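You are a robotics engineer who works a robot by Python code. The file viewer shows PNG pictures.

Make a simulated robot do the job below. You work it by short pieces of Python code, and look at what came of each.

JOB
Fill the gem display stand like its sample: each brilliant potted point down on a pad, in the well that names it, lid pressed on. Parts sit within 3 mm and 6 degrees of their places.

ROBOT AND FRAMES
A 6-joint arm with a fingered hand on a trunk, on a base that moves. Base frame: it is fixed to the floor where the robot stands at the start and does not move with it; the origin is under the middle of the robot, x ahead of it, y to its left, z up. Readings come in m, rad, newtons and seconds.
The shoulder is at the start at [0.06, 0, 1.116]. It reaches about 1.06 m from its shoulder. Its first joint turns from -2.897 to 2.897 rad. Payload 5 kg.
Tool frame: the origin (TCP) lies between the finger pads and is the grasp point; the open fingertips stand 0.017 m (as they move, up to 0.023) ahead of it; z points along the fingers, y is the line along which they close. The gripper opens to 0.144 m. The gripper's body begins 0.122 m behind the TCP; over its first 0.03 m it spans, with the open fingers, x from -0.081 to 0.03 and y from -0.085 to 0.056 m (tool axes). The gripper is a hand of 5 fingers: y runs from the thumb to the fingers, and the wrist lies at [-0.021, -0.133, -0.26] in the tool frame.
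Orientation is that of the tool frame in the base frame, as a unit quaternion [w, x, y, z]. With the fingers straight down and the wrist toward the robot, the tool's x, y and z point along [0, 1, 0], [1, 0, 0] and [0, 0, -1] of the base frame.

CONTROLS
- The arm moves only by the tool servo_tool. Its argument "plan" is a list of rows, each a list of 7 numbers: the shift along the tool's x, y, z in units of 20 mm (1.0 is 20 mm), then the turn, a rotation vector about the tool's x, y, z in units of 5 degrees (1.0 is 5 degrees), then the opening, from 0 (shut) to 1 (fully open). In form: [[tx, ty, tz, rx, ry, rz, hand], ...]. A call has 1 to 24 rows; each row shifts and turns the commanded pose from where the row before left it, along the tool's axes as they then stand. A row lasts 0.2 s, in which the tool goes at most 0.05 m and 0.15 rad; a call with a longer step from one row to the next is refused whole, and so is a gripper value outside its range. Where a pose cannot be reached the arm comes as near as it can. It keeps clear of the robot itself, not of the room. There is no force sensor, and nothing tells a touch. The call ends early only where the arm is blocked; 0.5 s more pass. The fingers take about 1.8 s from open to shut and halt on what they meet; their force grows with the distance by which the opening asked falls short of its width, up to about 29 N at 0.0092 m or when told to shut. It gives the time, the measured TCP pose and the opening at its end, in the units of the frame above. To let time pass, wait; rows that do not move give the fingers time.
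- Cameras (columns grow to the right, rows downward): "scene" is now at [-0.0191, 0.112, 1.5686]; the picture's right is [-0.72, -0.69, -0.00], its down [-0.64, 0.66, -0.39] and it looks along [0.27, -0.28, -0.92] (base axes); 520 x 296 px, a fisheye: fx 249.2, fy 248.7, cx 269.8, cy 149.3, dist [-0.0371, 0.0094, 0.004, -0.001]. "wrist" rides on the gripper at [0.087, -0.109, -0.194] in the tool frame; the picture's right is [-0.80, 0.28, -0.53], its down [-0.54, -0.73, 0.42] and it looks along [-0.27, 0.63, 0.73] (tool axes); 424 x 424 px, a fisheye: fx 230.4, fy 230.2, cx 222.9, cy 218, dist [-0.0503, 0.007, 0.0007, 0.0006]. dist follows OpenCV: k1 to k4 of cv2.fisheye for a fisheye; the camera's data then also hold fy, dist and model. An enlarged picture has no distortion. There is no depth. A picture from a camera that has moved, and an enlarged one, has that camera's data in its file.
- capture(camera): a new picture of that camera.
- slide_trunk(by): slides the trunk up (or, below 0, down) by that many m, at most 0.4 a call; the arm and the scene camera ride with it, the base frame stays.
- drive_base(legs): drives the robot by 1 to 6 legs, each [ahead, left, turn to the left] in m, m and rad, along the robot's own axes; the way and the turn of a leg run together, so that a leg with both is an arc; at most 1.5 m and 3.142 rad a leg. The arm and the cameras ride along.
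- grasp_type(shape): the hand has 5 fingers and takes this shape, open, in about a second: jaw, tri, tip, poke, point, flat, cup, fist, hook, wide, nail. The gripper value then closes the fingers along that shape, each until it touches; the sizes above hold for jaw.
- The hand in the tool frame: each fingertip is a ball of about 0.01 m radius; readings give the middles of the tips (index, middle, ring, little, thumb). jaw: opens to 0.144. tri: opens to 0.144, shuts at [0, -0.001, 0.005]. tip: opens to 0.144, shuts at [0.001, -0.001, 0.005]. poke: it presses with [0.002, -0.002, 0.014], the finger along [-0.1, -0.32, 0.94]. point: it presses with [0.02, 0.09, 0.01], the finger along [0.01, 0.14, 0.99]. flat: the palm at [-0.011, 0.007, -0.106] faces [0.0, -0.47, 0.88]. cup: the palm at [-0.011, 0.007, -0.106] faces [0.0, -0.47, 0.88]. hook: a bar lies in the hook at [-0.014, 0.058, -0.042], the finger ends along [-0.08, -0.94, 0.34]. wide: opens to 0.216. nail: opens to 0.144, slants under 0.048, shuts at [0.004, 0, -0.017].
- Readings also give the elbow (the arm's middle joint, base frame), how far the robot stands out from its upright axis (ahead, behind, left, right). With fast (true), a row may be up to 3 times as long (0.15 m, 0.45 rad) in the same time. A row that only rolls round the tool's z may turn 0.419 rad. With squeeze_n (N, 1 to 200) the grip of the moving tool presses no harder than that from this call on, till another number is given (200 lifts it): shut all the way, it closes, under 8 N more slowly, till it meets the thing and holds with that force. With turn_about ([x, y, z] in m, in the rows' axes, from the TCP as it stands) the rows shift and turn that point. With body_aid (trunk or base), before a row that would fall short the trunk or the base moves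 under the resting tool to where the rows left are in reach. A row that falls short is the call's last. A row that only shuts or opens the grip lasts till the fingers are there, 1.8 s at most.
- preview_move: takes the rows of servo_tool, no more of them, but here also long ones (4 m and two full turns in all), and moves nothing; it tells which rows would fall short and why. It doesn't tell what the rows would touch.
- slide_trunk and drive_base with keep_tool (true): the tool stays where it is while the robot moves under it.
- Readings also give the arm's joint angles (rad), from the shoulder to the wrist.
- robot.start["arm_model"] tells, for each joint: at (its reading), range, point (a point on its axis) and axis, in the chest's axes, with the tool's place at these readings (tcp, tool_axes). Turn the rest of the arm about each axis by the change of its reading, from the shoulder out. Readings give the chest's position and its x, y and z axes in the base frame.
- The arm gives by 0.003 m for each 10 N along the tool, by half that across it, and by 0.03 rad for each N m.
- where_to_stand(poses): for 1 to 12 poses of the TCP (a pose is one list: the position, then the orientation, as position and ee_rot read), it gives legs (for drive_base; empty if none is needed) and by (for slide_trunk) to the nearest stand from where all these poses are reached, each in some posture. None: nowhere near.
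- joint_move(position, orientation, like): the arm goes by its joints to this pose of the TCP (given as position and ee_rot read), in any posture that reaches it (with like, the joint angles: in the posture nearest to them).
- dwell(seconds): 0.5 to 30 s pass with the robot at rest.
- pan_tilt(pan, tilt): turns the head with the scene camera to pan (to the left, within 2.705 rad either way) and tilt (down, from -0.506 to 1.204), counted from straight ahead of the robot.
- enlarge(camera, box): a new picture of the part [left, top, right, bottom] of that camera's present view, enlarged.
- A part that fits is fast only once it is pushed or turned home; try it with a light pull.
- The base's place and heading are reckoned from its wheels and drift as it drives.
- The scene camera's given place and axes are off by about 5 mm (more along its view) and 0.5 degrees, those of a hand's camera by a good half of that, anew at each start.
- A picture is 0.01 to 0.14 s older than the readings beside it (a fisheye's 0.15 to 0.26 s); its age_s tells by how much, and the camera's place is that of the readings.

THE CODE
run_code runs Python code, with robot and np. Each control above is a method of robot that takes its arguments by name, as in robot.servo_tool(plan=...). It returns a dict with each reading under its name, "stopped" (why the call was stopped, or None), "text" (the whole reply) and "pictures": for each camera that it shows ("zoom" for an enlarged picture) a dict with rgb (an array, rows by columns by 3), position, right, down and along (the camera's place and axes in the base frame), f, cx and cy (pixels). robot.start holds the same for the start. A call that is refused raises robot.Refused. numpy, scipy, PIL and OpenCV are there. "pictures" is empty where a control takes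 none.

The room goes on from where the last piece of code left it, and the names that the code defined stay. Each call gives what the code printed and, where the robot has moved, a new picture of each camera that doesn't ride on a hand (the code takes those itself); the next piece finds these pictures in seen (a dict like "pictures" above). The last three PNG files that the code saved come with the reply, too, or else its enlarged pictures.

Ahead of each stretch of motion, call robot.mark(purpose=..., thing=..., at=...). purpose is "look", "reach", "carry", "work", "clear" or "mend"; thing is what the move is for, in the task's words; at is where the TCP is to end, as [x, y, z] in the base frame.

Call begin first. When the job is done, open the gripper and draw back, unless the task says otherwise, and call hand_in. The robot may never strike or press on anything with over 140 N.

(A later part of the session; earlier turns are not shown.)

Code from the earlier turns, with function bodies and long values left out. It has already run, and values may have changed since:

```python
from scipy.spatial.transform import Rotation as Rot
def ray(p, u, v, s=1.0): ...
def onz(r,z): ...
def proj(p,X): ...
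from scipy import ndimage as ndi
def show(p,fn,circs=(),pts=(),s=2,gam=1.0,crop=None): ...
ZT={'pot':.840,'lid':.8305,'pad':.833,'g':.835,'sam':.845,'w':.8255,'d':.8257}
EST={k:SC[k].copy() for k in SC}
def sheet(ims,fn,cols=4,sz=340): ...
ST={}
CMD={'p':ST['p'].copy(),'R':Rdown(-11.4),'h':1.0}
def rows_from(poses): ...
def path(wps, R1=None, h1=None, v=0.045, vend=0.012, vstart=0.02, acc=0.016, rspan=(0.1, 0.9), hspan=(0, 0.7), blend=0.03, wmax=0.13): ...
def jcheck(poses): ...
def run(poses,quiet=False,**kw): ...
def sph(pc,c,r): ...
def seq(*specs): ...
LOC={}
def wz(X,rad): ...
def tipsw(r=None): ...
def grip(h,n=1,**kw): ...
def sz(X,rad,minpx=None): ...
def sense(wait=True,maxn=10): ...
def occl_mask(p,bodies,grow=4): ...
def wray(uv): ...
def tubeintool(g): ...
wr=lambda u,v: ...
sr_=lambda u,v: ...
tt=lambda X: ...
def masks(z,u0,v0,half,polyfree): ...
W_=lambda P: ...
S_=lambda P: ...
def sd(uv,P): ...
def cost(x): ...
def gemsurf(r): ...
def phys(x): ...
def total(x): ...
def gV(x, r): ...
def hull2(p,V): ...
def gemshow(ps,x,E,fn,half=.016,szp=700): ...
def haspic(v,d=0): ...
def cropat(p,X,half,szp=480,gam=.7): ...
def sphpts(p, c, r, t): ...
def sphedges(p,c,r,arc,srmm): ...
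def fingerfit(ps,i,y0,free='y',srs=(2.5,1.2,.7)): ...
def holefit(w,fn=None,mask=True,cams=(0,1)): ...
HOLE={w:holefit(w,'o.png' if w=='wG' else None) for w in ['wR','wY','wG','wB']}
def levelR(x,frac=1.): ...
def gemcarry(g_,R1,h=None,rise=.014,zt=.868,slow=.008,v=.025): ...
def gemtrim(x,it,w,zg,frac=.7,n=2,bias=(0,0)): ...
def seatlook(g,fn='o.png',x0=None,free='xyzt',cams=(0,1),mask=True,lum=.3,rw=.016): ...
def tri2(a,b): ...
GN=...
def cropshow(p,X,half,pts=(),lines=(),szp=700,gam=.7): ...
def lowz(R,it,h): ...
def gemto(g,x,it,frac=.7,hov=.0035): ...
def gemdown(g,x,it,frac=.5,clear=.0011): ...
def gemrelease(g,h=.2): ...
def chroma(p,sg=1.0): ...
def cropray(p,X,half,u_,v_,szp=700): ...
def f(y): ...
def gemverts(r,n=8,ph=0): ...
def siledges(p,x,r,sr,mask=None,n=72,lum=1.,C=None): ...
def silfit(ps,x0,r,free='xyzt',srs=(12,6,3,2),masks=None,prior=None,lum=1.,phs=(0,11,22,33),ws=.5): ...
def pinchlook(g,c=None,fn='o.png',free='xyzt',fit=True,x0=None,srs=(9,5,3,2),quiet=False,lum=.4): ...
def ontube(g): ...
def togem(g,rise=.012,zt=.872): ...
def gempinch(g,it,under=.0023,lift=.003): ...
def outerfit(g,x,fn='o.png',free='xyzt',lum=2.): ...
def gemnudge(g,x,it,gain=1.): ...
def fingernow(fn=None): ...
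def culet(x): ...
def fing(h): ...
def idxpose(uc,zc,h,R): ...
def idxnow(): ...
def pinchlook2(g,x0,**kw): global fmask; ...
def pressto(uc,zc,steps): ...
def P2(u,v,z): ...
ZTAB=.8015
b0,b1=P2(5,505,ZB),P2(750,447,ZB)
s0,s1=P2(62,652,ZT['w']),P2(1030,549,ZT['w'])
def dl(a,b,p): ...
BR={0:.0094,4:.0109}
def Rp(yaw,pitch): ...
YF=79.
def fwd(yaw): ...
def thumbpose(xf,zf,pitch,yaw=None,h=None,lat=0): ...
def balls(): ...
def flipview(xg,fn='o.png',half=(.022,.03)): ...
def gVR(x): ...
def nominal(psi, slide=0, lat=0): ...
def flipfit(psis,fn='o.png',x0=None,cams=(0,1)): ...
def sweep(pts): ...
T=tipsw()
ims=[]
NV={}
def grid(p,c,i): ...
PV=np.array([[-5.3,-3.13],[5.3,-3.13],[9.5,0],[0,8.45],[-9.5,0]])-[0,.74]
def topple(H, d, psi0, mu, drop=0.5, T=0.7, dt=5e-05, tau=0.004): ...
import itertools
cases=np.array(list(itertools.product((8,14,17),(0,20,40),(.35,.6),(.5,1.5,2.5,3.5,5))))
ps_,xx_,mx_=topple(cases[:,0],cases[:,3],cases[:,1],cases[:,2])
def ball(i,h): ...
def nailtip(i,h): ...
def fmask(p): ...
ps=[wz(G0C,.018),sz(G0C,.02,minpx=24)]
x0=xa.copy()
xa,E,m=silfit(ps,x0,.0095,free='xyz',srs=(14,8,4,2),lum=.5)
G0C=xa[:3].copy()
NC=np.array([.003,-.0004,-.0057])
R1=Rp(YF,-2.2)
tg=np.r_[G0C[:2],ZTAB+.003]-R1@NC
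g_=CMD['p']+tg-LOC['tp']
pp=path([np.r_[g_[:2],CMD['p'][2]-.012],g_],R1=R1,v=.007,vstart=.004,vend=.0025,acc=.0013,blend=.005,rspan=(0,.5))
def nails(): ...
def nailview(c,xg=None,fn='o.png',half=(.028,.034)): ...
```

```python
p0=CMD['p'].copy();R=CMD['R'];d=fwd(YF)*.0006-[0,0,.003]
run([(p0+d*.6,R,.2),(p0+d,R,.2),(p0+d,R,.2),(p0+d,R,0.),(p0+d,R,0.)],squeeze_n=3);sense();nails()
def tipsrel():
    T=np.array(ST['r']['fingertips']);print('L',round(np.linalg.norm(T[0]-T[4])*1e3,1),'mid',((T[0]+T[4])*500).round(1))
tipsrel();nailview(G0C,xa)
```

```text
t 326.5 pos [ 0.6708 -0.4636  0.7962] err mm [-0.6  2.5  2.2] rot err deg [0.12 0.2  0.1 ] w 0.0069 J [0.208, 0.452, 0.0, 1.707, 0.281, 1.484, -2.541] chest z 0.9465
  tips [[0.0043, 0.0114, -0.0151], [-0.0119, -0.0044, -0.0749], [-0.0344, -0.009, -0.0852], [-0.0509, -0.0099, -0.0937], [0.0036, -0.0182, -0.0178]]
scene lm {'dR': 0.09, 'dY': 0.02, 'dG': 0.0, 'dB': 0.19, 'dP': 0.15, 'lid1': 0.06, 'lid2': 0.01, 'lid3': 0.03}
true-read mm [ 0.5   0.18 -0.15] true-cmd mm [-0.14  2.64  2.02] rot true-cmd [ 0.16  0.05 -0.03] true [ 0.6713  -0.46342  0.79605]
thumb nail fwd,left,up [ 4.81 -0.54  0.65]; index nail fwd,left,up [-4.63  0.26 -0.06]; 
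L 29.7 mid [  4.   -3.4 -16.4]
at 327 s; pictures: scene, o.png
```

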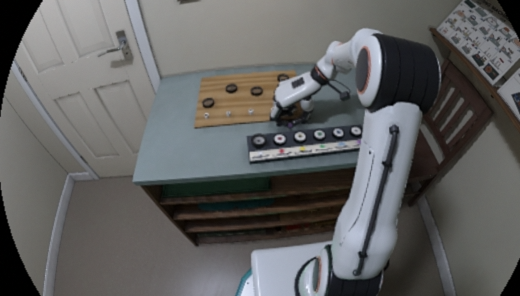

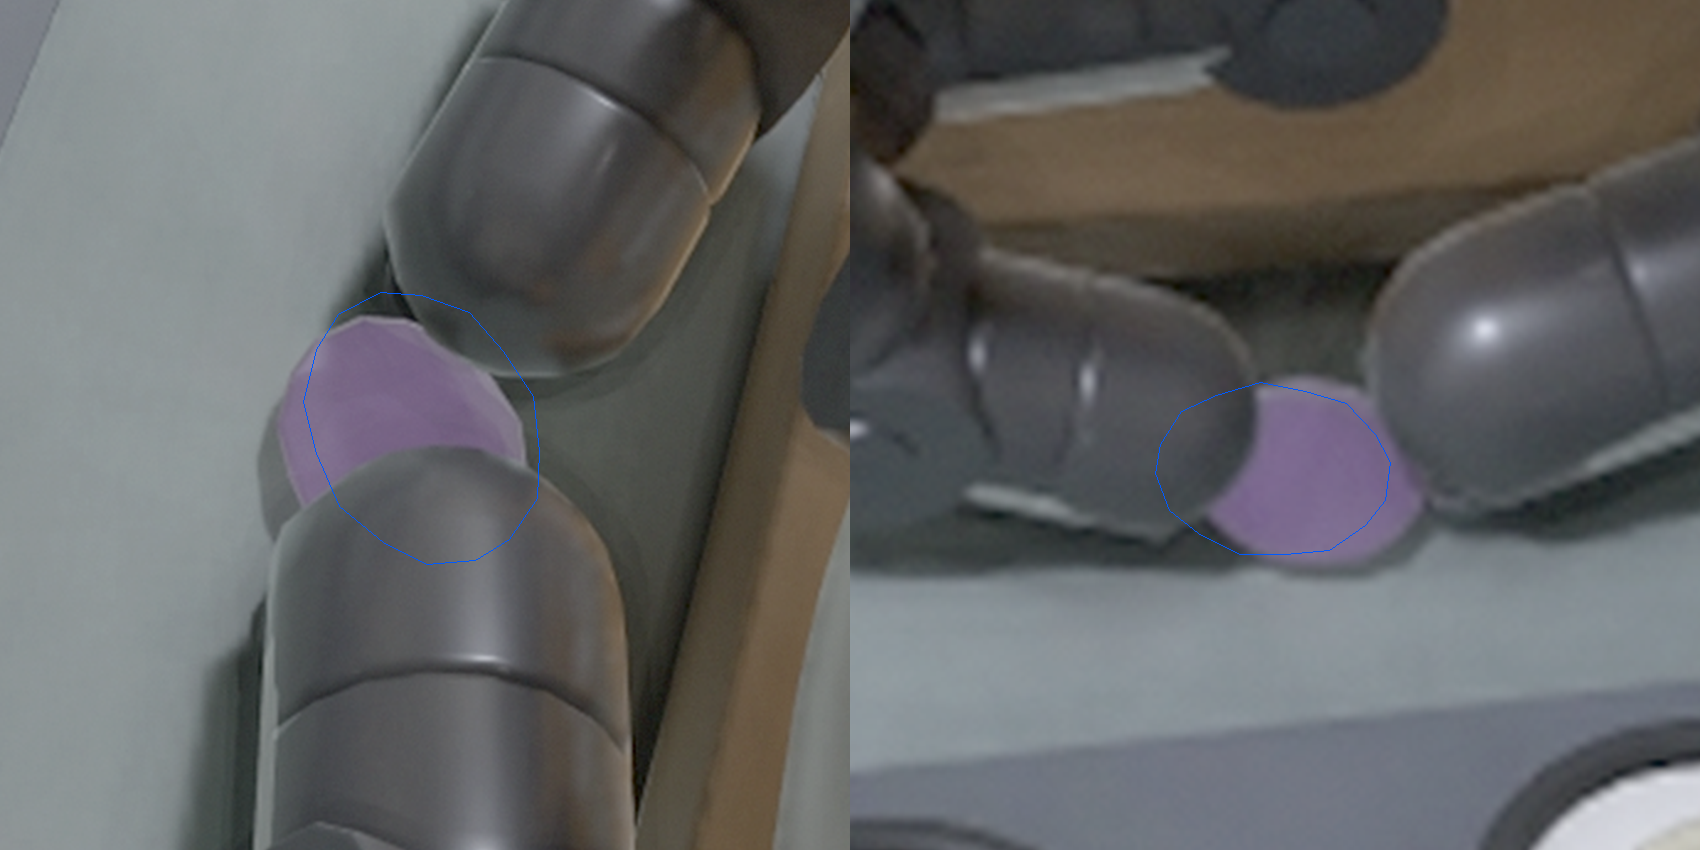

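```python
p0=CMD['p'].copy();R=CMD['R']
run([(p0+[0,0,z_],R,0.) for z_ in(.001,.002,.0035,.005)]);sense();tipsrel()
def fmask(p):
    out=[];nl=ST['r']['shape']=='nail';T=np.array(ST['r']['fingertips'])
    for i in(0,4):
        c=T[i];bk=(np.array([.005,-.028,-.012]) if i==4 else np.array([0,.025,-.009])) if nl else (np.array([.0,-.017,-.032]) if i==4 else np.array([0,.016,-.025]))
        out.append(np.vstack([sph(p,LOC['tp']+LOC['tR']@(c+bk*s),BR[i]+.0007+(.003 if i==4 else 0)*s) for s in(0,1)]))
    return out
def freefit(starts,fn='o.png',free='xyzt',srs=(14,8,4,2),half=(.018,.024),mask=True,phs=(0,11,22,33)):
    c=starts[0][:3];ps=[wz(c,.022),sz(c,.02,minpx=20)];mk=[occl_mask(p,fmask(p),(5,3)[j]) for j,p in enumerate(ps)] if mask else None;best=None
    for s in starts:
        try:r=silfit(ps,s,.0095,free=free,srs=srs,lum=.3,masks=mk,ws=.8,phs=phs)
        except Exception as e:continue
        sc=r[2]+.3*(1-sum(map(len,r[1]))/192)
        if best is None or sc<best[0]:best=(sc,r)
    x,E,m=best[1];n=Rot.from_rotvec([x[3],x[4],0]).apply([0,0,1.]);V=gV(x,x[6]);it=LOC['tR'].T@(x[:3]-LOC['tp'])
    print('at',x[:3].round(4),'table normal',n.round(3),'tilt',np.degrees(np.arccos(n[2])).round(1),'in tool',(it*1e3).round(2),'lowest',round((V[:,2].min()-ZTAB)*1e3,2),'m',round(m,3),[len(e) for e in E])
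    if fn:sheet([cropshow(p,x[:3]+[0,0,.002*j],half[j],szp=750,gam=.6,pts=[E[j]],lines=[np.vstack([hull2(p,V)[0]]*2)]) for j,p in enumerate(ps)],fn,2,750)
    return x,it
def down(c,d=.0):return np.r_[c,np.pi-.01,0,0,.0095]
c=G0C+fwd(YF)*.0027+[-.001,0,0]
xh,it=freefit([down(c+[0,0,z_]) for z_ in(.004,.001)],free='xyz')
```

```text
t 328.1 pos [ 0.6712 -0.4638  0.8004] err mm [-0.2  2.3  1.4] rot err deg [0.11 0.08 0.09] w 0.0069 J [0.208, 0.447, 0.0, 1.703, 0.276, 1.492, -2.539] chest z 0.9466
  tips [[0.0043, 0.0114, -0.0151], [-0.0113, -0.0049, -0.0753], [-0.0347, -0.0088, -0.0857], [-0.0509, -0.0099, -0.0937], [0.0036, -0.0182, -0.0178]]
scene lm {'dR': 0.09, 'dY': 0.03, 'dG': 0.01, 'dB': 0.19, 'dP': 0.17, 'lid1': 0.07, 'lid2': 0.01, 'lid3': 0.03}
true-read mm [ 0.04  0.16 -0.35] true-cmd mm [-0.3   2.52  1.02] rot true-cmd [ 0.21  0.1  -0.04] true [ 0.67114 -0.46354  0.80005]
L 29.7 mid [  4.   -3.4 -16.4]
at [ 0.6672 -0.466   0.8088] table normal [ 0.   -0.01 -1.  ] tilt 179.4 in tool [ 3.45 -2.82 -8.87] lowest 4.12 m 0.058 [21, 43]
at 329 s; pictures: scene, o.png
```

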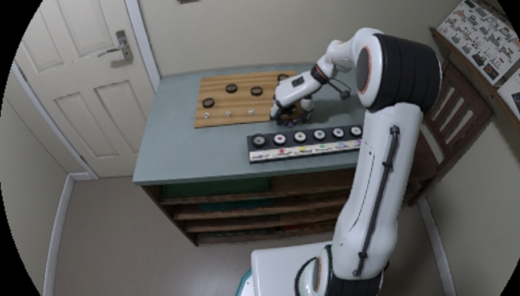

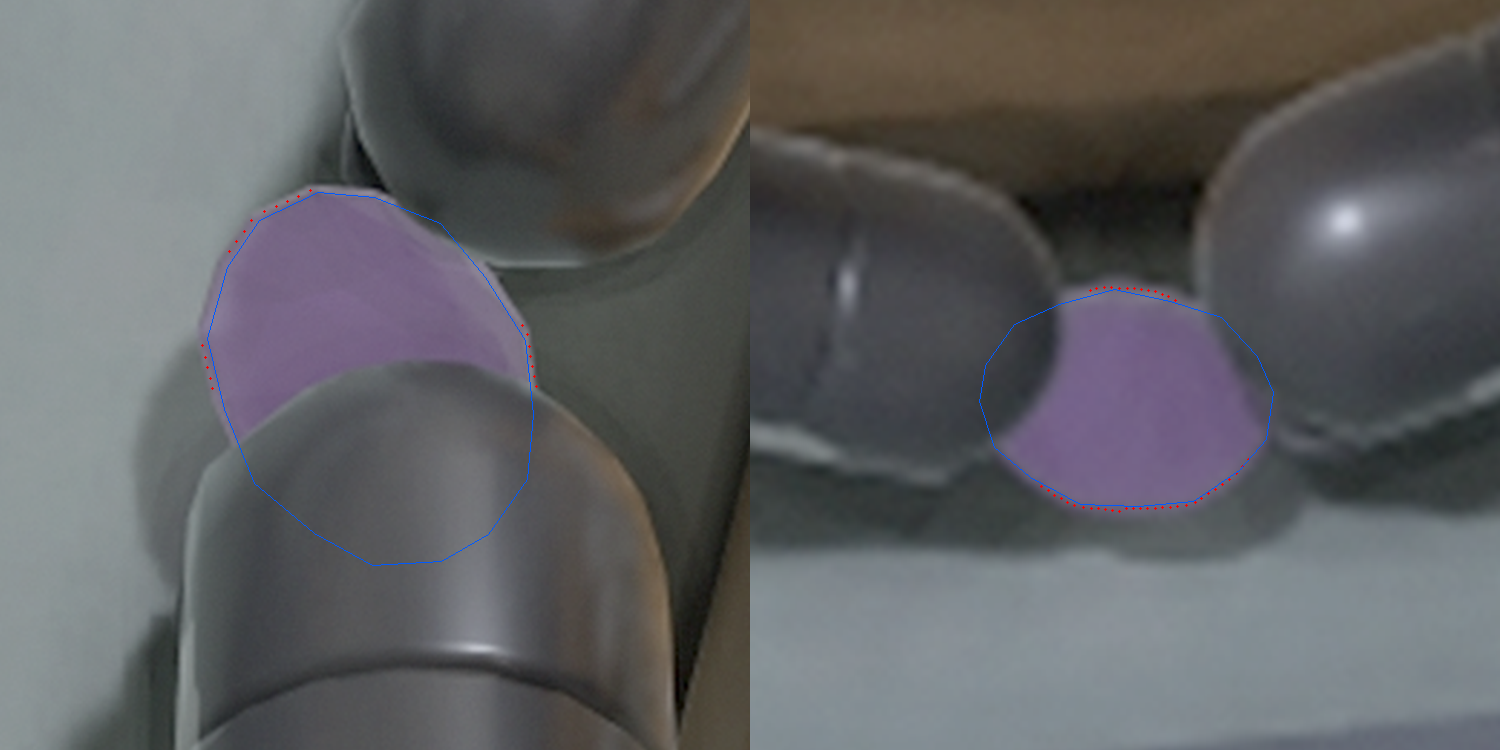

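```python
def lineedge(p,a,b,z,sr=8,n=40):
    out=[];G=ndi.gaussian_filter(p['rgb'].astype(float).mean(2),1.);A,B=proj(p,np.array([a,b]));t=(B-A)/np.linalg.norm(B-A);nn=np.array([-t[1],t[0]]);s=np.arange(-sr,sr+.01,.25)
    for k in np.linspace(0,1,n):
        q=A+(B-A)*k;P=q+s[:,None]*nn;g=np.abs(np.gradient(ndi.map_coordinates(G,[P[:,1],P[:,0]],order=1,mode='nearest')));i=g.argmax()
        if 0<i<len(s)-1 and g[i]>.4:out.append(onz(ray(p,*(q+nn*s[i])),z))
    return np.array(out)
ea=(s0-s1)/np.linalg.norm(s0-s1);en=np.array([ea[1],-ea[0],0]);foot=s0+ea*((np.r_[EST['wY'][:2],s0[2]]-s0)@ea+.010);print(foot,en)
for p in(wz(foot,.03),sz(foot,.03,minpx=30)):
    P=lineedge(p,foot-ea*.02,foot+ea*.02,ZT['w']);print(len(P),np.median((P-foot)@en).round(5),np.std((P-foot)@en).round(5))
    eo=np.median((P-foot)@en);LOC.setdefault('eo',[]).append(eo)
EDGE=foot+en*np.mean(LOC.pop('eo'));print(EDGE,'pot wall to edge',(EDGE[:2]-EST['potwY'][:2])@en[:2]-.02)
IT=it.copy();tg=np.r_[(EDGE+en*.003)[:2],ZT['w']+.00313+.0035]-CMD['R']@IT;robot.mark(purpose='mend',thing=GN['gP'],at=(tg-[0,0,.0025]).tolist())
g_=CMD['p']+tg-LOC['tp'];p0=CMD['p'].copy()
pp=path([np.r_[p0[:2],g_[2]+.003],g_+[0,0,.003],g_],v=.008,vstart=.004,vend=.002,acc=.002,blend=.006);print(len(pp));run(pp);sense();tipsrel()
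xh,it=freefit([down(LOC['tp']+LOC['tR']@IT)],free='xyz',half=(.03,.04));print('overhang',(xh[:3]-EDGE)@en,'table face above stand',xh[2]-.00313-ZT['w'])
```

```text
[ 0.62839 -0.46583  0.81825] [ 0.98719 -0.15955  0.     ]
40 0.00032 4e-05
37 0.00046 0.0017
[ 0.62878 -0.46589  0.81825] pot wall to edge 0.015324688378914233
10
t 330.9 pos [ 0.6358 -0.4645  0.8161] err mm [-0.2  1.9  1. ] rot err deg [0.11 0.08 0.09] w 0.0069 J [0.236, 0.346, 0.0, 1.808, 0.262, 1.506, -2.566] chest z 0.9465
  tips [[0.0043, 0.0114, -0.0151], [-0.0113, -0.0049, -0.0753], [-0.0347, -0.0088, -0.0857], [-0.0509, -0.0099, -0.0937], [0.0036, -0.0182, -0.0178]]
scene lm {'dR': 0.09, 'dY': 0.03, 'dG': 0.0, 'dB': 0.2, 'dP': 0.16, 'lid1': 0.06, 'lid2': 0.02, 'lid3': 0.02}
true-read mm [-0.2   0.4  -0.04] true-cmd mm [-0.32  2.35  1.26] rot true-cmd [ 0.17  0.09 -0.01] true [ 0.6357  -0.4641   0.81636]
L 29.7 mid [  4.   -3.4 -16.4]
at [ 0.6317 -0.4666  0.8251] table normal [ 0.   -0.01 -1.  ] tilt 179.4 in tool [ 3.45 -2.88 -8.84] lowest 20.39 m 0.055 [23, 44]
overhang 0.0030135729528239443 table face above stand 0.003702488492853484
at 331 s; pictures: scene, o.png
```

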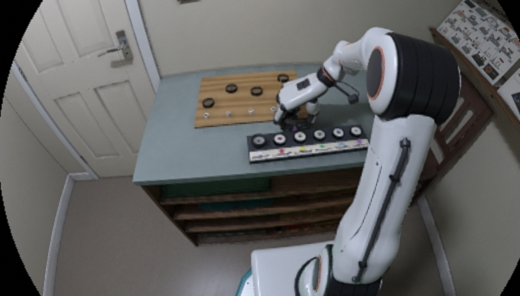

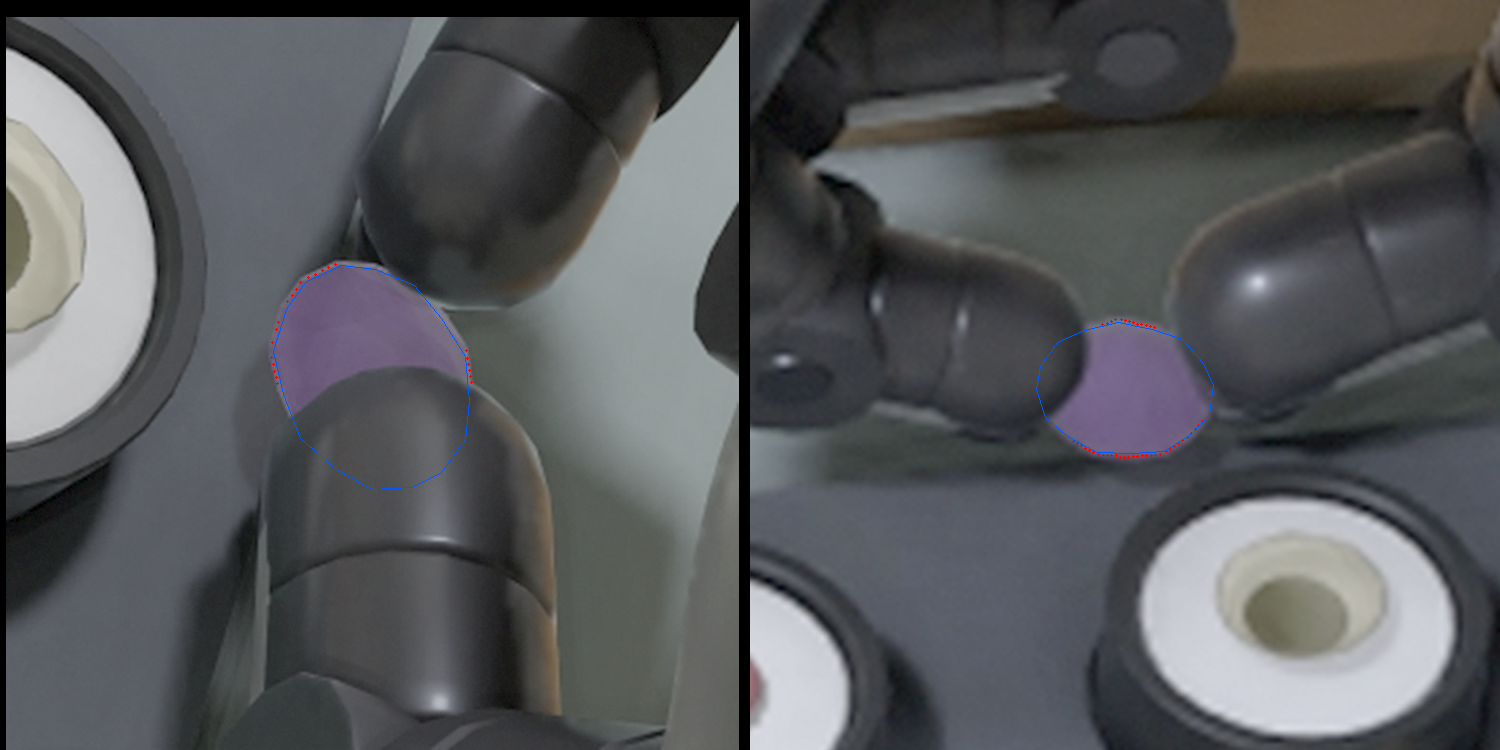

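```python
p0=CMD['p'].copy();R=CMD['R']
run([(p0-[0,0,.0018],R,0.),(p0-[0,0,.003],R,0.),(p0-[0,0,.003],R,0.),(p0-[0,0,.003],R,0.)],quiet=True)
grip(.2,n=3,squeeze_n=10);sense()
c=np.r_[(EDGE+en*.016)[:2],ZTAB+.006];nailview(c,half=(.034,.06))
```

```text
t 334.1 pos [ 0.6364 -0.4644  0.8139] err mm [0.4 2.  1.8] rot err deg [0.11 0.08 0.09] w 0.0292 J [0.234, 0.349, 0.0, 1.81, 0.264, 1.503, -2.567] chest z 0.9465
  tips [[0.0035, 0.0245, -0.0151], [-0.0124, -0.006, -0.0672], [-0.0348, -0.01, -0.0787], [-0.0519, -0.0118, -0.0881], [0.0019, -0.0258, -0.0187]]
scene lm {'dR': 0.09, 'dY': 0.04, 'dG': 0.0, 'dB': 0.2, 'dP': 0.16, 'lid1': 0.06, 'lid2': 0.02, 'lid3': 0.03}
true-read mm [-0.63  0.65  0.24] true-cmd mm [-0.35  2.7   2.04] rot true-cmd [ 0.18  0.08 -0.01] true [ 0.63567 -0.46375  0.81414]
at 335 s; pictures: scene, o.png
```

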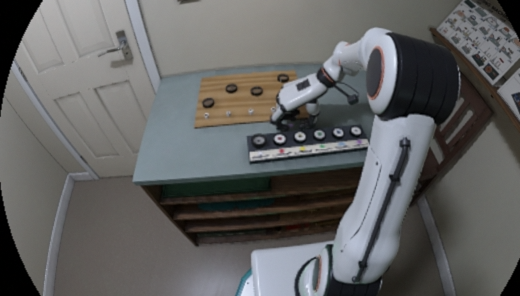

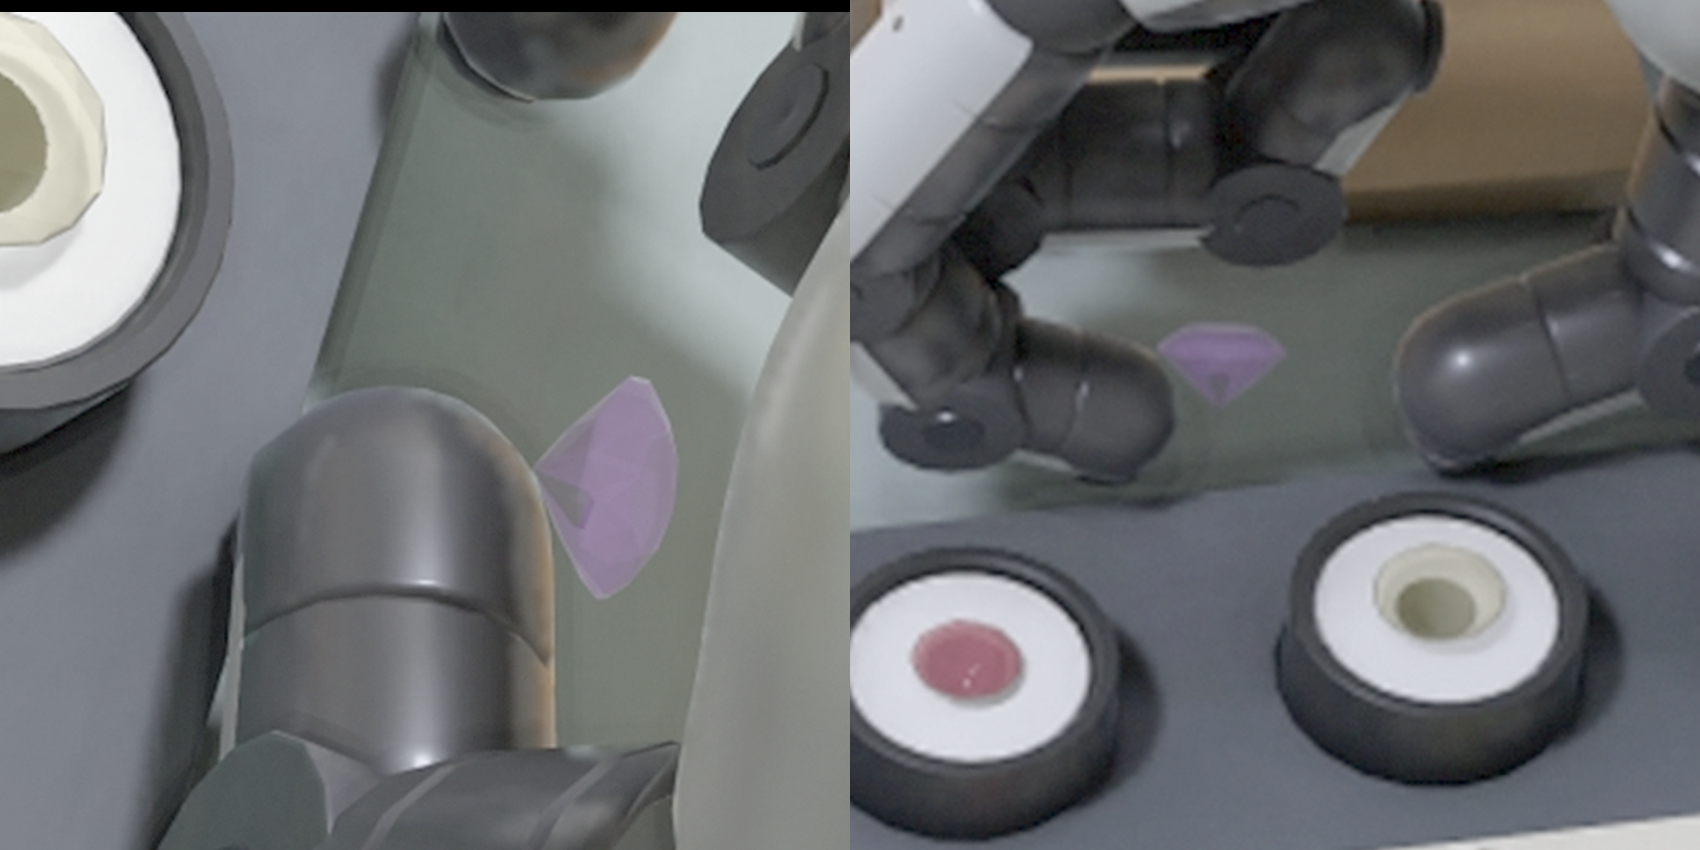

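```python
ps=LOC['ps'];cu,e=tri2(cropray(ps[0],c,.034,536,470,850),cropray(ps[1],c+[0,0,.005],.06,1220-850,405,850));print(cu,e)
def side(cu,az,t=41):
    n=np.array([np.sin(np.radians(t))*np.cos(np.radians(az)),np.sin(np.radians(t))*np.sin(np.radians(az)),np.cos(np.radians(t))]);ax=np.cross([0,0,1.],n);ax=ax/np.linalg.norm(ax)*np.radians(t)
    return np.r_[cu+n*.00845,ax[:2],0,.0095]
cu[2]=ZTAB
xs_,it=freefit([side(cu,a) for a in(-40,-25)])
n=Rot.from_rotvec([xs_[3],xs_[4],0]).apply([0,0,1.]);AZ=np.degrees(np.arctan2(n[1],n[0]));print('azimuth',AZ,'from wall',(xs_[:3]-EDGE)@en,'to board',dl(b0,b1,xs_[:3]))
```

```text
[ 0.65948 -0.46623  0.8019 ] 4.530653766205758e-05
at [ 0.6645 -0.4678  0.8077] table normal [ 0.635 -0.218  0.741] tilt 42.2 in tool [-29.11   1.3    6.48] lowest -0.1 m 0.08 [80, 96]
azimuth -18.921494989024417 from wall 0.035597124059847184 to board (-27.9, 78.9)
at 335 s; pictures: o.png
```

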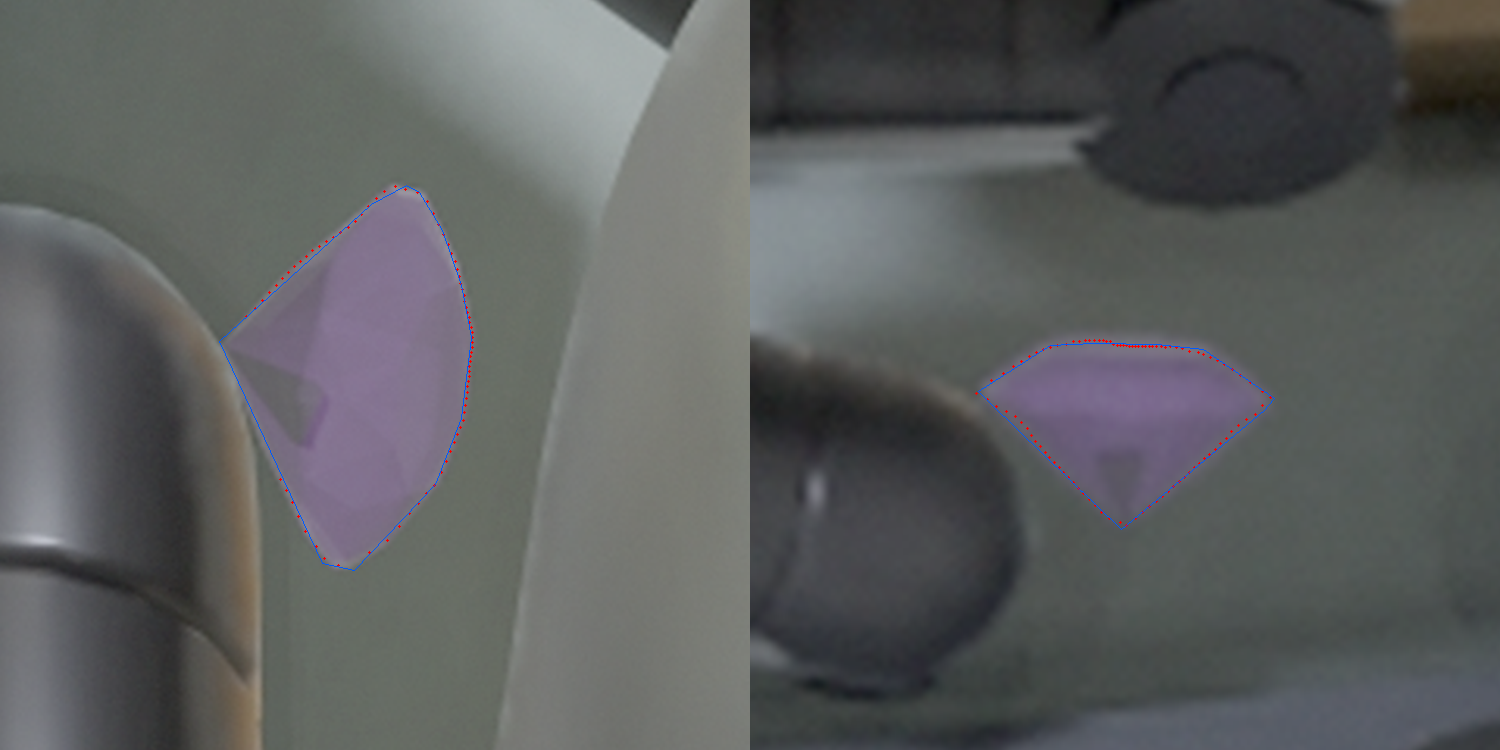

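```python
Xd,e=tri2(cropray(ps[0],c,.034,776,118,850),cropray(ps[1],c+[0,0,.005],.06,1268-850,216,850));print('middle DIP cap in tool',(LOC['tR'].T@(Xd-LOC['tp'])*1e3).round(1),e)
cw=LOC['tp']+LOC['tR']@[-.025,.01,-.06];zw=wz(cw,.07);zs=sz(cw,.06,minpx=50);T=tipsw()
sheet([cropshow(p,cw,.075,szp=850,gam=.45,lines=[sphpts(p,T[i],.0094,np.arange(0,361,6.)) for i in(1,2,3)]) for p in(zw,zs)],'o.png',2,850)
def Rr(yaw,roll,pitch=0):R0=Rp(yaw,pitch);return Rot.from_rotvec(R0[:,1]*np.radians(roll)).as_matrix()@R0
for rl in(-22,22):print(rl,'back of hand points',(-Rr(71,rl)[:,2]).round(2))
jcheck([(np.r_[xs_[:2],.8],Rr(71,22,-2.2),0)]);jcheck([(np.r_[HOLE['wP'][:2],.83],Rr(60,-20,-2.2),0)]);
```

```text
middle DIP cap in tool [ -3.7   4.4 -45.9] 0.0006827399506251044
-22 back of hand points [-0.35  0.12  0.93]
22 back of hand points [ 0.35 -0.12  0.93]
ik err 0.0 min|J6| 1.83 max step 0 end [ 0.22  0.66  0.    1.43  0.07  1.83 -2.31]
ik err 0.0 min|J6| 1.32 max step 0 end [ 0.73  0.17  0.    2.04  0.5   1.32 -2.93]
at 335 s; pictures: o.png
```

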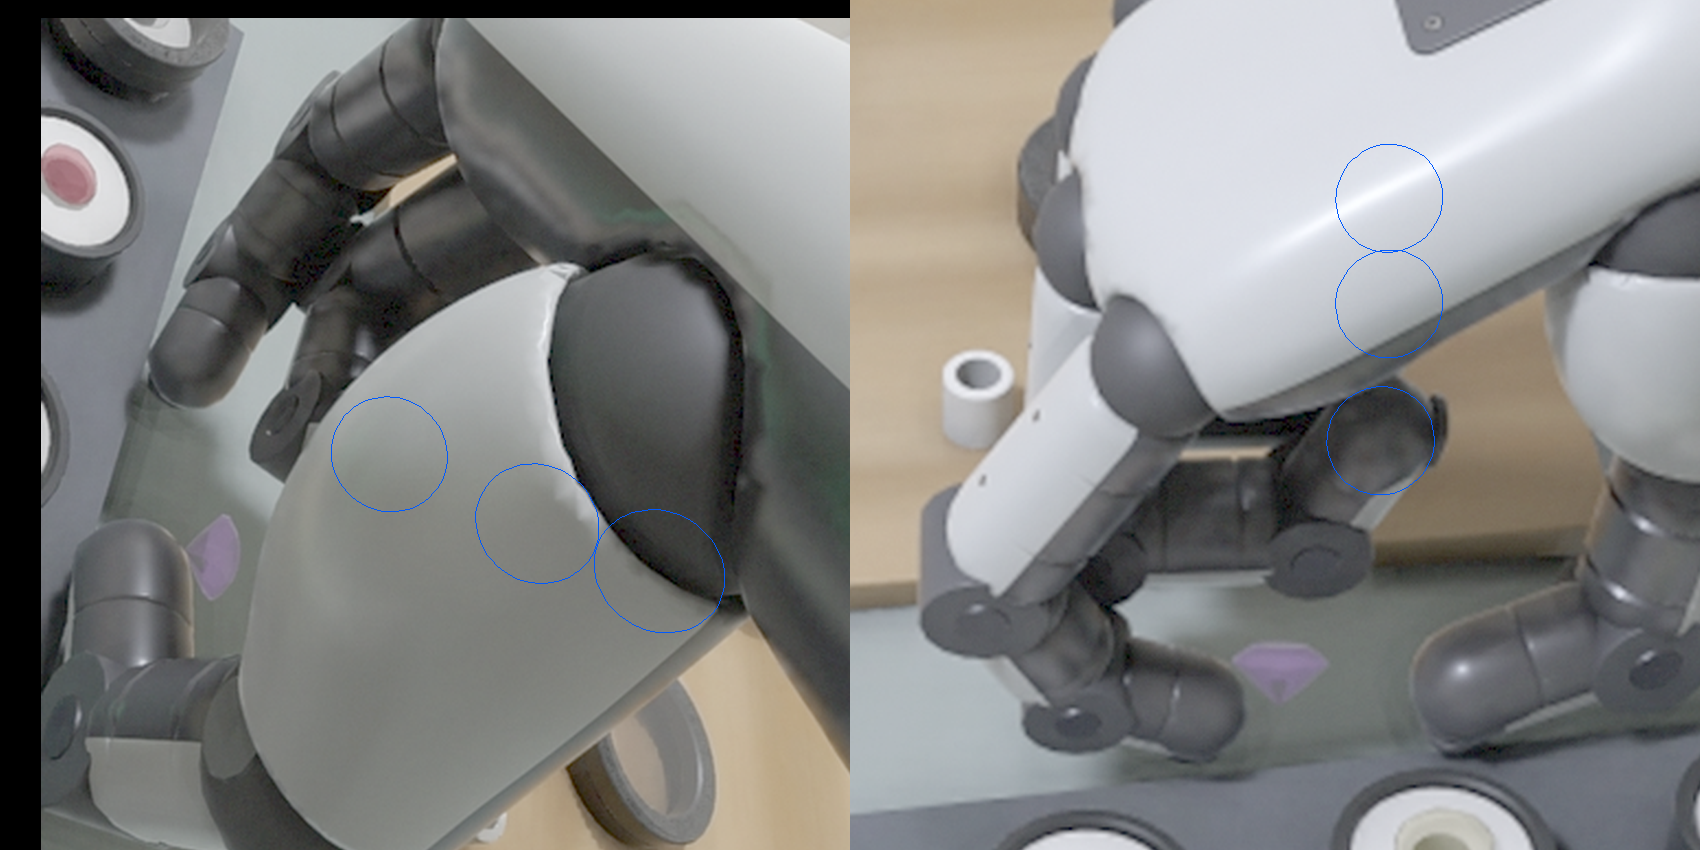

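```python
YF=AZ+90;G0C=xs_[:3].copy();R1=Rr(YF,18,-2.2);NG=np.array([.0026,-.001,-.008])
tg=G0C-R1@NG;robot.mark(purpose='mend',thing=GN['gP'],at=tg.tolist());g_=tg-np.array([-.0002,.0026,.002]);p0=CMD['p'].copy()
pp=seq(([p0+[0,0,.004],g_+[0,0,.02],g_+[0,0,.013]],dict(R1=R1,v=.006,vstart=.003,vend=.004,acc=.002,blend=.006,rspan=(.12,.9))),([g_],dict(v=.004,vstart=.004,vend=.002,acc=.001,h1=.125,hspan=(0,.1))))
jcheck(pp);print(len(pp));run(pp,squeeze_n=10);sense();nails();tipsrel()
xh,it=freefit([xs_],half=(.026,.032))
```

```text
ik err 0.0 min|J6| 1.5 max step 0.06 end [ 0.22  0.62  0.    1.5   0.12  1.74 -2.32]
13
t 337.5 pos [ 0.6655 -0.4669  0.7989] err mm [0.3 2.2 1.6] rot err deg [ 0.18  0.08 -0.11] w 0.0193 J [0.215, 0.613, 0.0, 1.497, 0.126, 1.744, -2.318] chest z 0.9465
  tips [[0.0036, 0.0192, -0.0153], [-0.0126, -0.0058, -0.0668], [-0.0354, -0.0098, -0.0776], [-0.0519, -0.0118, -0.0881], [0.0027, -0.0211, -0.0182]]
scene lm {'dR': 0.08, 'dY': 0.03, 'dG': 0.04, 'dB': 0.13, 'lid1': 0.12, 'lid2': 0.06, 'lid3': 0.07}
true-read mm [-0.73  0.7   0.32] true-cmd mm [-0.39  2.91  2.02] rot true-cmd [ 0.26 -0.03 -0.2 ] true [ 0.66477 -0.4662   0.79932]
thumb nail fwd,left,up [12.53 -1.52  4.23]; index nail fwd,left,up [-14.9   -1.     4.11]; 
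L 40.4 mid [  3.2  -1.  -16.8]
at [ 0.6646 -0.4678  0.8075] table normal [ 0.635 -0.218  0.741] tilt 42.2 in tool [ 2.22 -1.26 -7.92] lowest -0.28 m 0.102 [54, 96]
at 338 s; pictures: scene, o.png
```

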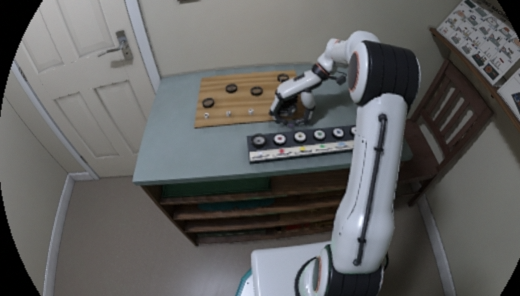

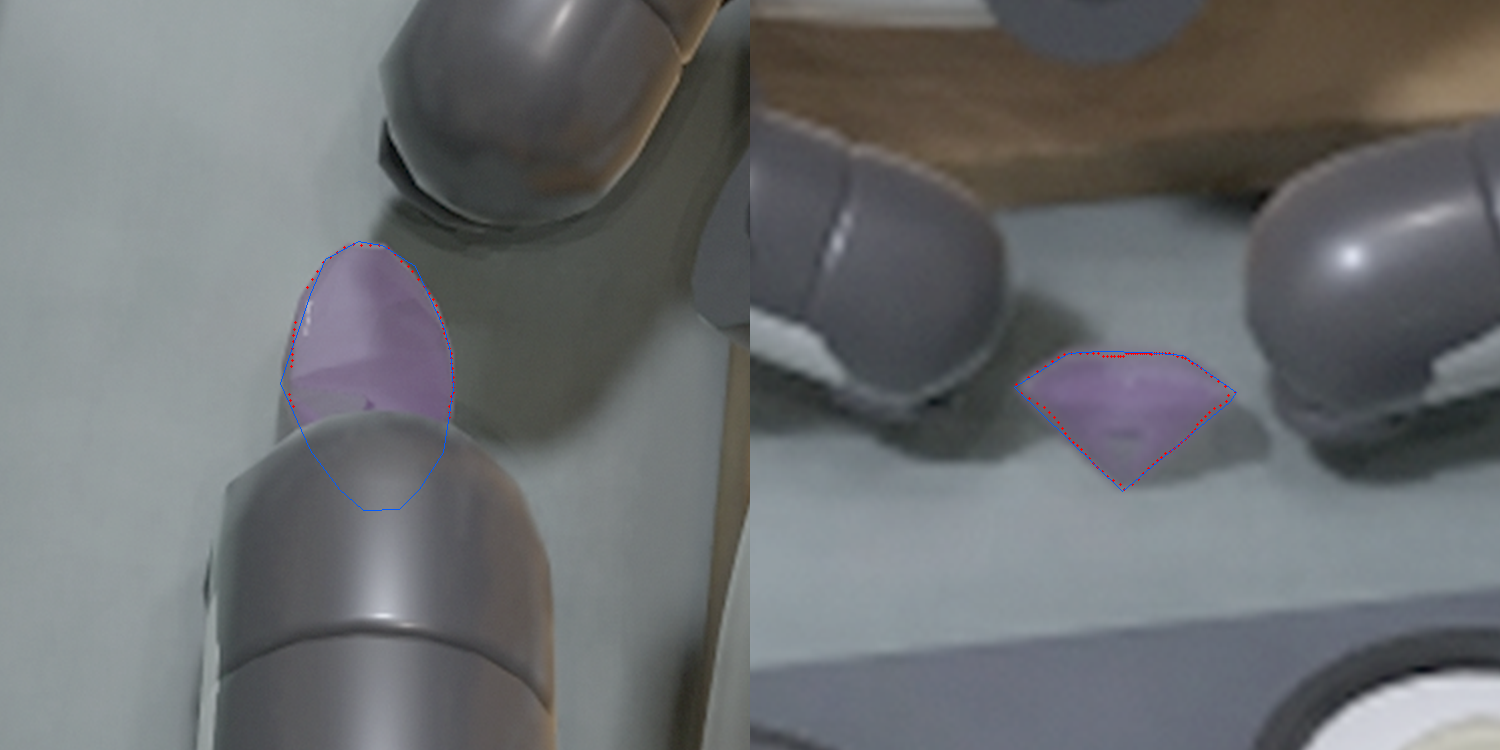

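```python
p0=CMD['p']-[0,0,.0004];R=CMD['R']
run([(p0,R,.125),(p0,R,0.),(p0,R,0.)],squeeze_n=3,quiet=True);sense();tipsrel();xh,it=freefit([xs_,side(xs_[:3]-np.array([.45,-.15,.88])*.00845,AZ,28)],fn='o2.png')
T_=np.array(ST['r']['fingertips']);Lg=np.linalg.norm(T_[0]-T_[4])
if .026<Lg<.034:
    run([(p0+[0,0,z_],R,0.) for z_ in(.001,.002,.0035,.0055)]);sense();tipsrel();x0=xh.copy();x0[:3]=LOC['tp']+LOC['tR']@it
    x1=x0.copy();x1[3:5]*=np.radians(22)/np.linalg.norm(x1[3:5]);xh,it=freefit([x0,x1])
```

```text
scene lm {'dR': 0.08, 'dY': 0.03, 'dG': 0.04, 'dB': 0.13, 'lid1': 0.13, 'lid2': 0.07, 'lid3': 0.08}
true-read mm [-0.77  0.57  0.48] true-cmd mm [-0.43  3.08  2.08] rot true-cmd [ 0.17 -0.06 -0.17] true [ 0.66473 -0.46603  0.79898]
L 24.0 mid [  4.3  -1.3 -17.6]
at [ 0.6584 -0.4687  0.8082] table normal [ 0.188 -0.603  0.775] tilt 39.2 in tool [ 7.76 -4.2  -7.38] lowest 0.15 m 0.05 [37, 49]
at 340 s; pictures: scene, o2.png
```

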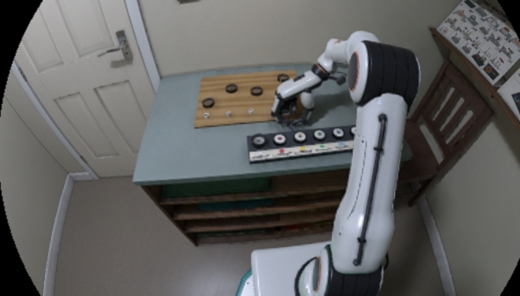

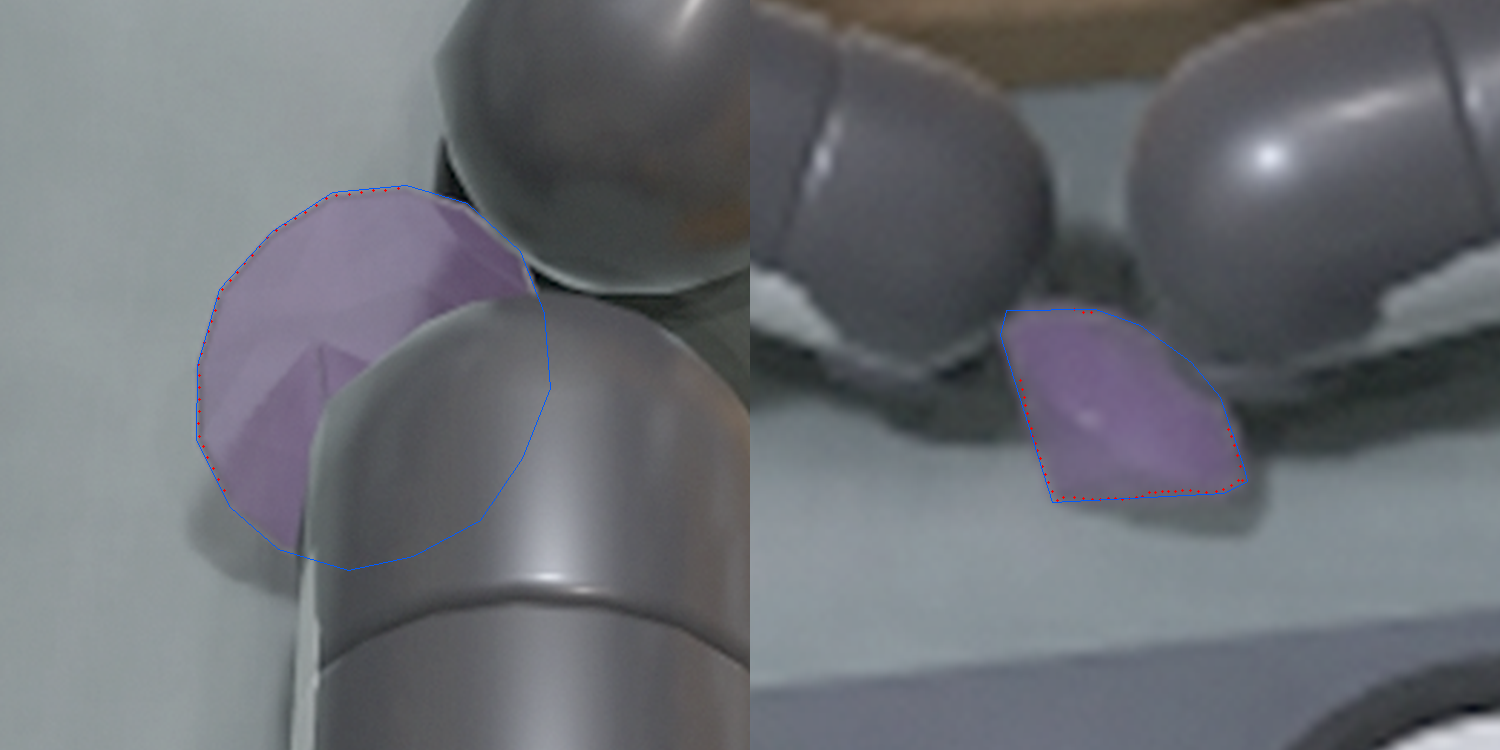

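```python
Gc=xh[:3].copy();print('from wall',(Gc-EDGE)@en)
def turnabout(c,deg,shift,n):
    off=LOC['tp']-CMD['p'];p0=CMD['p']+off;R0=CMD['R'];out=[]
    for s in (1-np.cos(np.pi*np.arange(1,n+1)/n))/2:
        Q=Rot.from_euler('z',deg*s,degrees=True).as_matrix();out.append((c+Q@(p0-c)+shift*s-off,Q@R0,CMD['h']))
    return out
for dg in(35,42,50,56):
    print(dg,end=' ');jcheck(turnabout(Gc,dg,en*.008,12))
r=robot.preview_move(plan=rows_from(turnabout(Gc,42,en*.008,12)));print(r['text'][:600])
```

```text
from wall 0.0296952021340181
35 ik err 0.0 min|J6| 1.75 max step 0.07 end [ 0.08  0.81  0.    1.18 -0.36  2.22 -2.87]
42 ik err 0.0 min|J6| 1.75 max step 0.09 end [ 0.05  0.83  0.    1.14 -0.47  2.3  -2.99]
50 ik err 0.0151 min|J6| 1.75 max step 0.11 end [ 0.01  0.79  0.    1.19 -0.5   2.24 -3.  ]
56 ik err 0.0265 min|J6| 1.75 max step 0.12 end [-0.02  0.76  0.    1.23 -0.52  2.18 -3.  ]
every row is in reach
fingertips at the last pose, as now bent (base frame): [[0.666, -0.454, 0.816], [0.705, -0.458, 0.866], [0.729, -0.452, 0.87], [0.747, -0.445, 0.872], [0.678, -0.476, 0.816]]
at 340 s; pictures: scene
```

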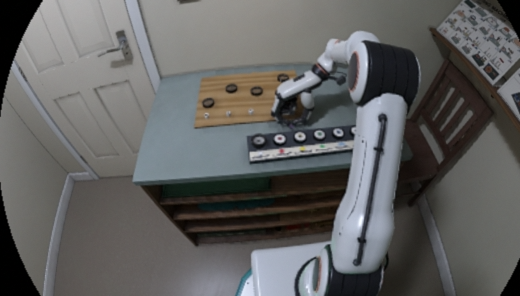

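```python
pp=turnabout(Gc,40,en*.006,12);robot.mark(purpose='mend',thing=GN['gP'],at=(pp[-1][0]+LOC['tp']-CMD['p']).tolist())
run(pp);sense();tipsrel()
x0=xh.copy();x0[:3]=Gc+en*.006;x0[3:5]=Rot.from_euler('z',40,degrees=True).apply(np.r_[xh[3:5],0])[:2]
xh,it=freefit([x0],half=(.024,.03));n=Rot.from_rotvec([xh[3],xh[4],0]).apply([0,0,1.]);AZ=np.degrees(np.arctan2(n[1],n[0]));print('azimuth',AZ,'from wall',(xh[:3]-EDGE)@en)
```

```text
t 342.8 pos [ 0.668  -0.4654  0.7993] err mm [0.1 1.2 2.4] rot err deg [-0.12 -0.04 -0.04] w 0.0001 J [0.056, 0.813, 0.0, 1.159, -0.435, 2.274, -2.95] chest z 0.9466
  tips [[0.0049, 0.009, -0.0167], [-0.0119, -0.0053, -0.0759], [-0.0346, -0.0089, -0.0859], [-0.052, -0.0097, -0.0945], [0.0032, -0.0115, -0.018]]
scene lm {'dR': 0.07, 'dY': 0.02, 'dG': 0.04, 'lid1': 0.04, 'lid2': 0.01, 'lid3': 0.01}
true-read mm [-0.74  0.78  0.3 ] true-cmd mm [-0.63  1.81  2.6 ] rot true-cmd [-0.11 -0.   -0.16] true [ 0.66726 -0.46482  0.7995 ]
L 20.6 mid [  4.   -1.3 -17.3]
at [ 0.6633 -0.471   0.8127] table normal [ 0.528 -0.632  0.568] tilt 55.4 in tool [  9.76  -3.85 -10.9 ] lowest 3.27 m 0.058 [4, 13]
azimuth -50.108822120830354 from wall 0.03488406666877756
at 343 s; pictures: scene, o.png
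```

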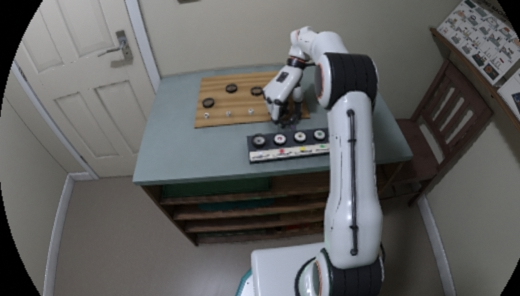

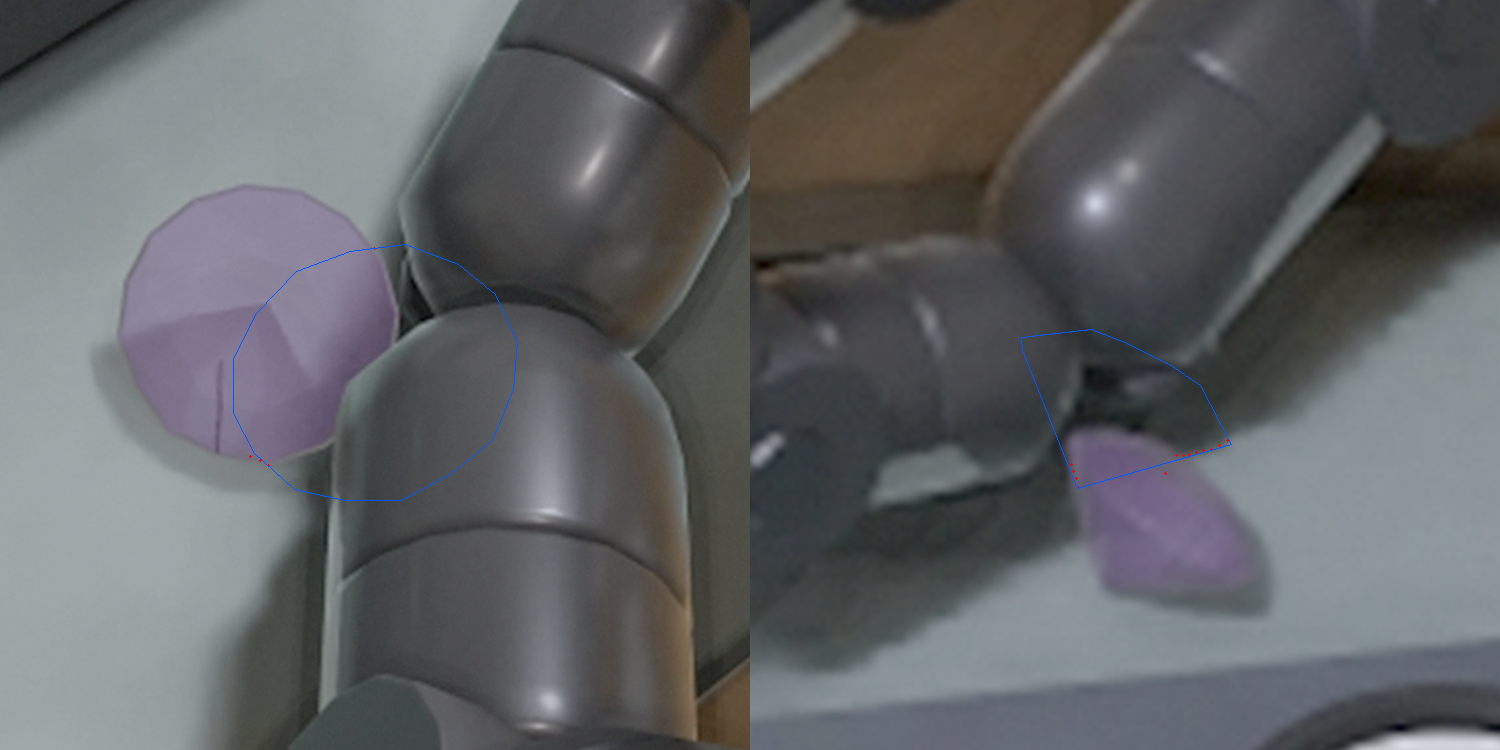

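```python
zs_=sz(xh[:3],.02,minpx=20);cu=onz(cropray(zs_,xh[:3]+[0,0,.002],.03,1105-750,590,750),ZTAB);print(cu)
def azof(x):n=Rot.from_rotvec([x[3],x[4],0]).apply([0,0,1.]);return np.degrees(np.arctan2(n[1],n[0]))
xs_,it=freefit([side(cu,a) for a in(-85,-70)],half=(.024,.03));AZ=azof(xs_);print('azimuth',AZ,'from wall',(xs_[:3]-EDGE)@en)
zb=sz(np.array([.68,-.6,.80]),.2);show(zb,'o2.png',s=2)
```

```text
[ 0.65316 -0.46632  0.8015 ]
at [ 0.6546 -0.4712  0.8083] table normal [ 0.183 -0.654  0.734] tilt 42.8 in tool [16.14 -1.14 -4.08] lowest 0.27 m 0.052 [66, 90]
azimuth -74.33793628731587 from wall 0.026360168891145903
at 343 s; pictures: o.png, o2.png
```

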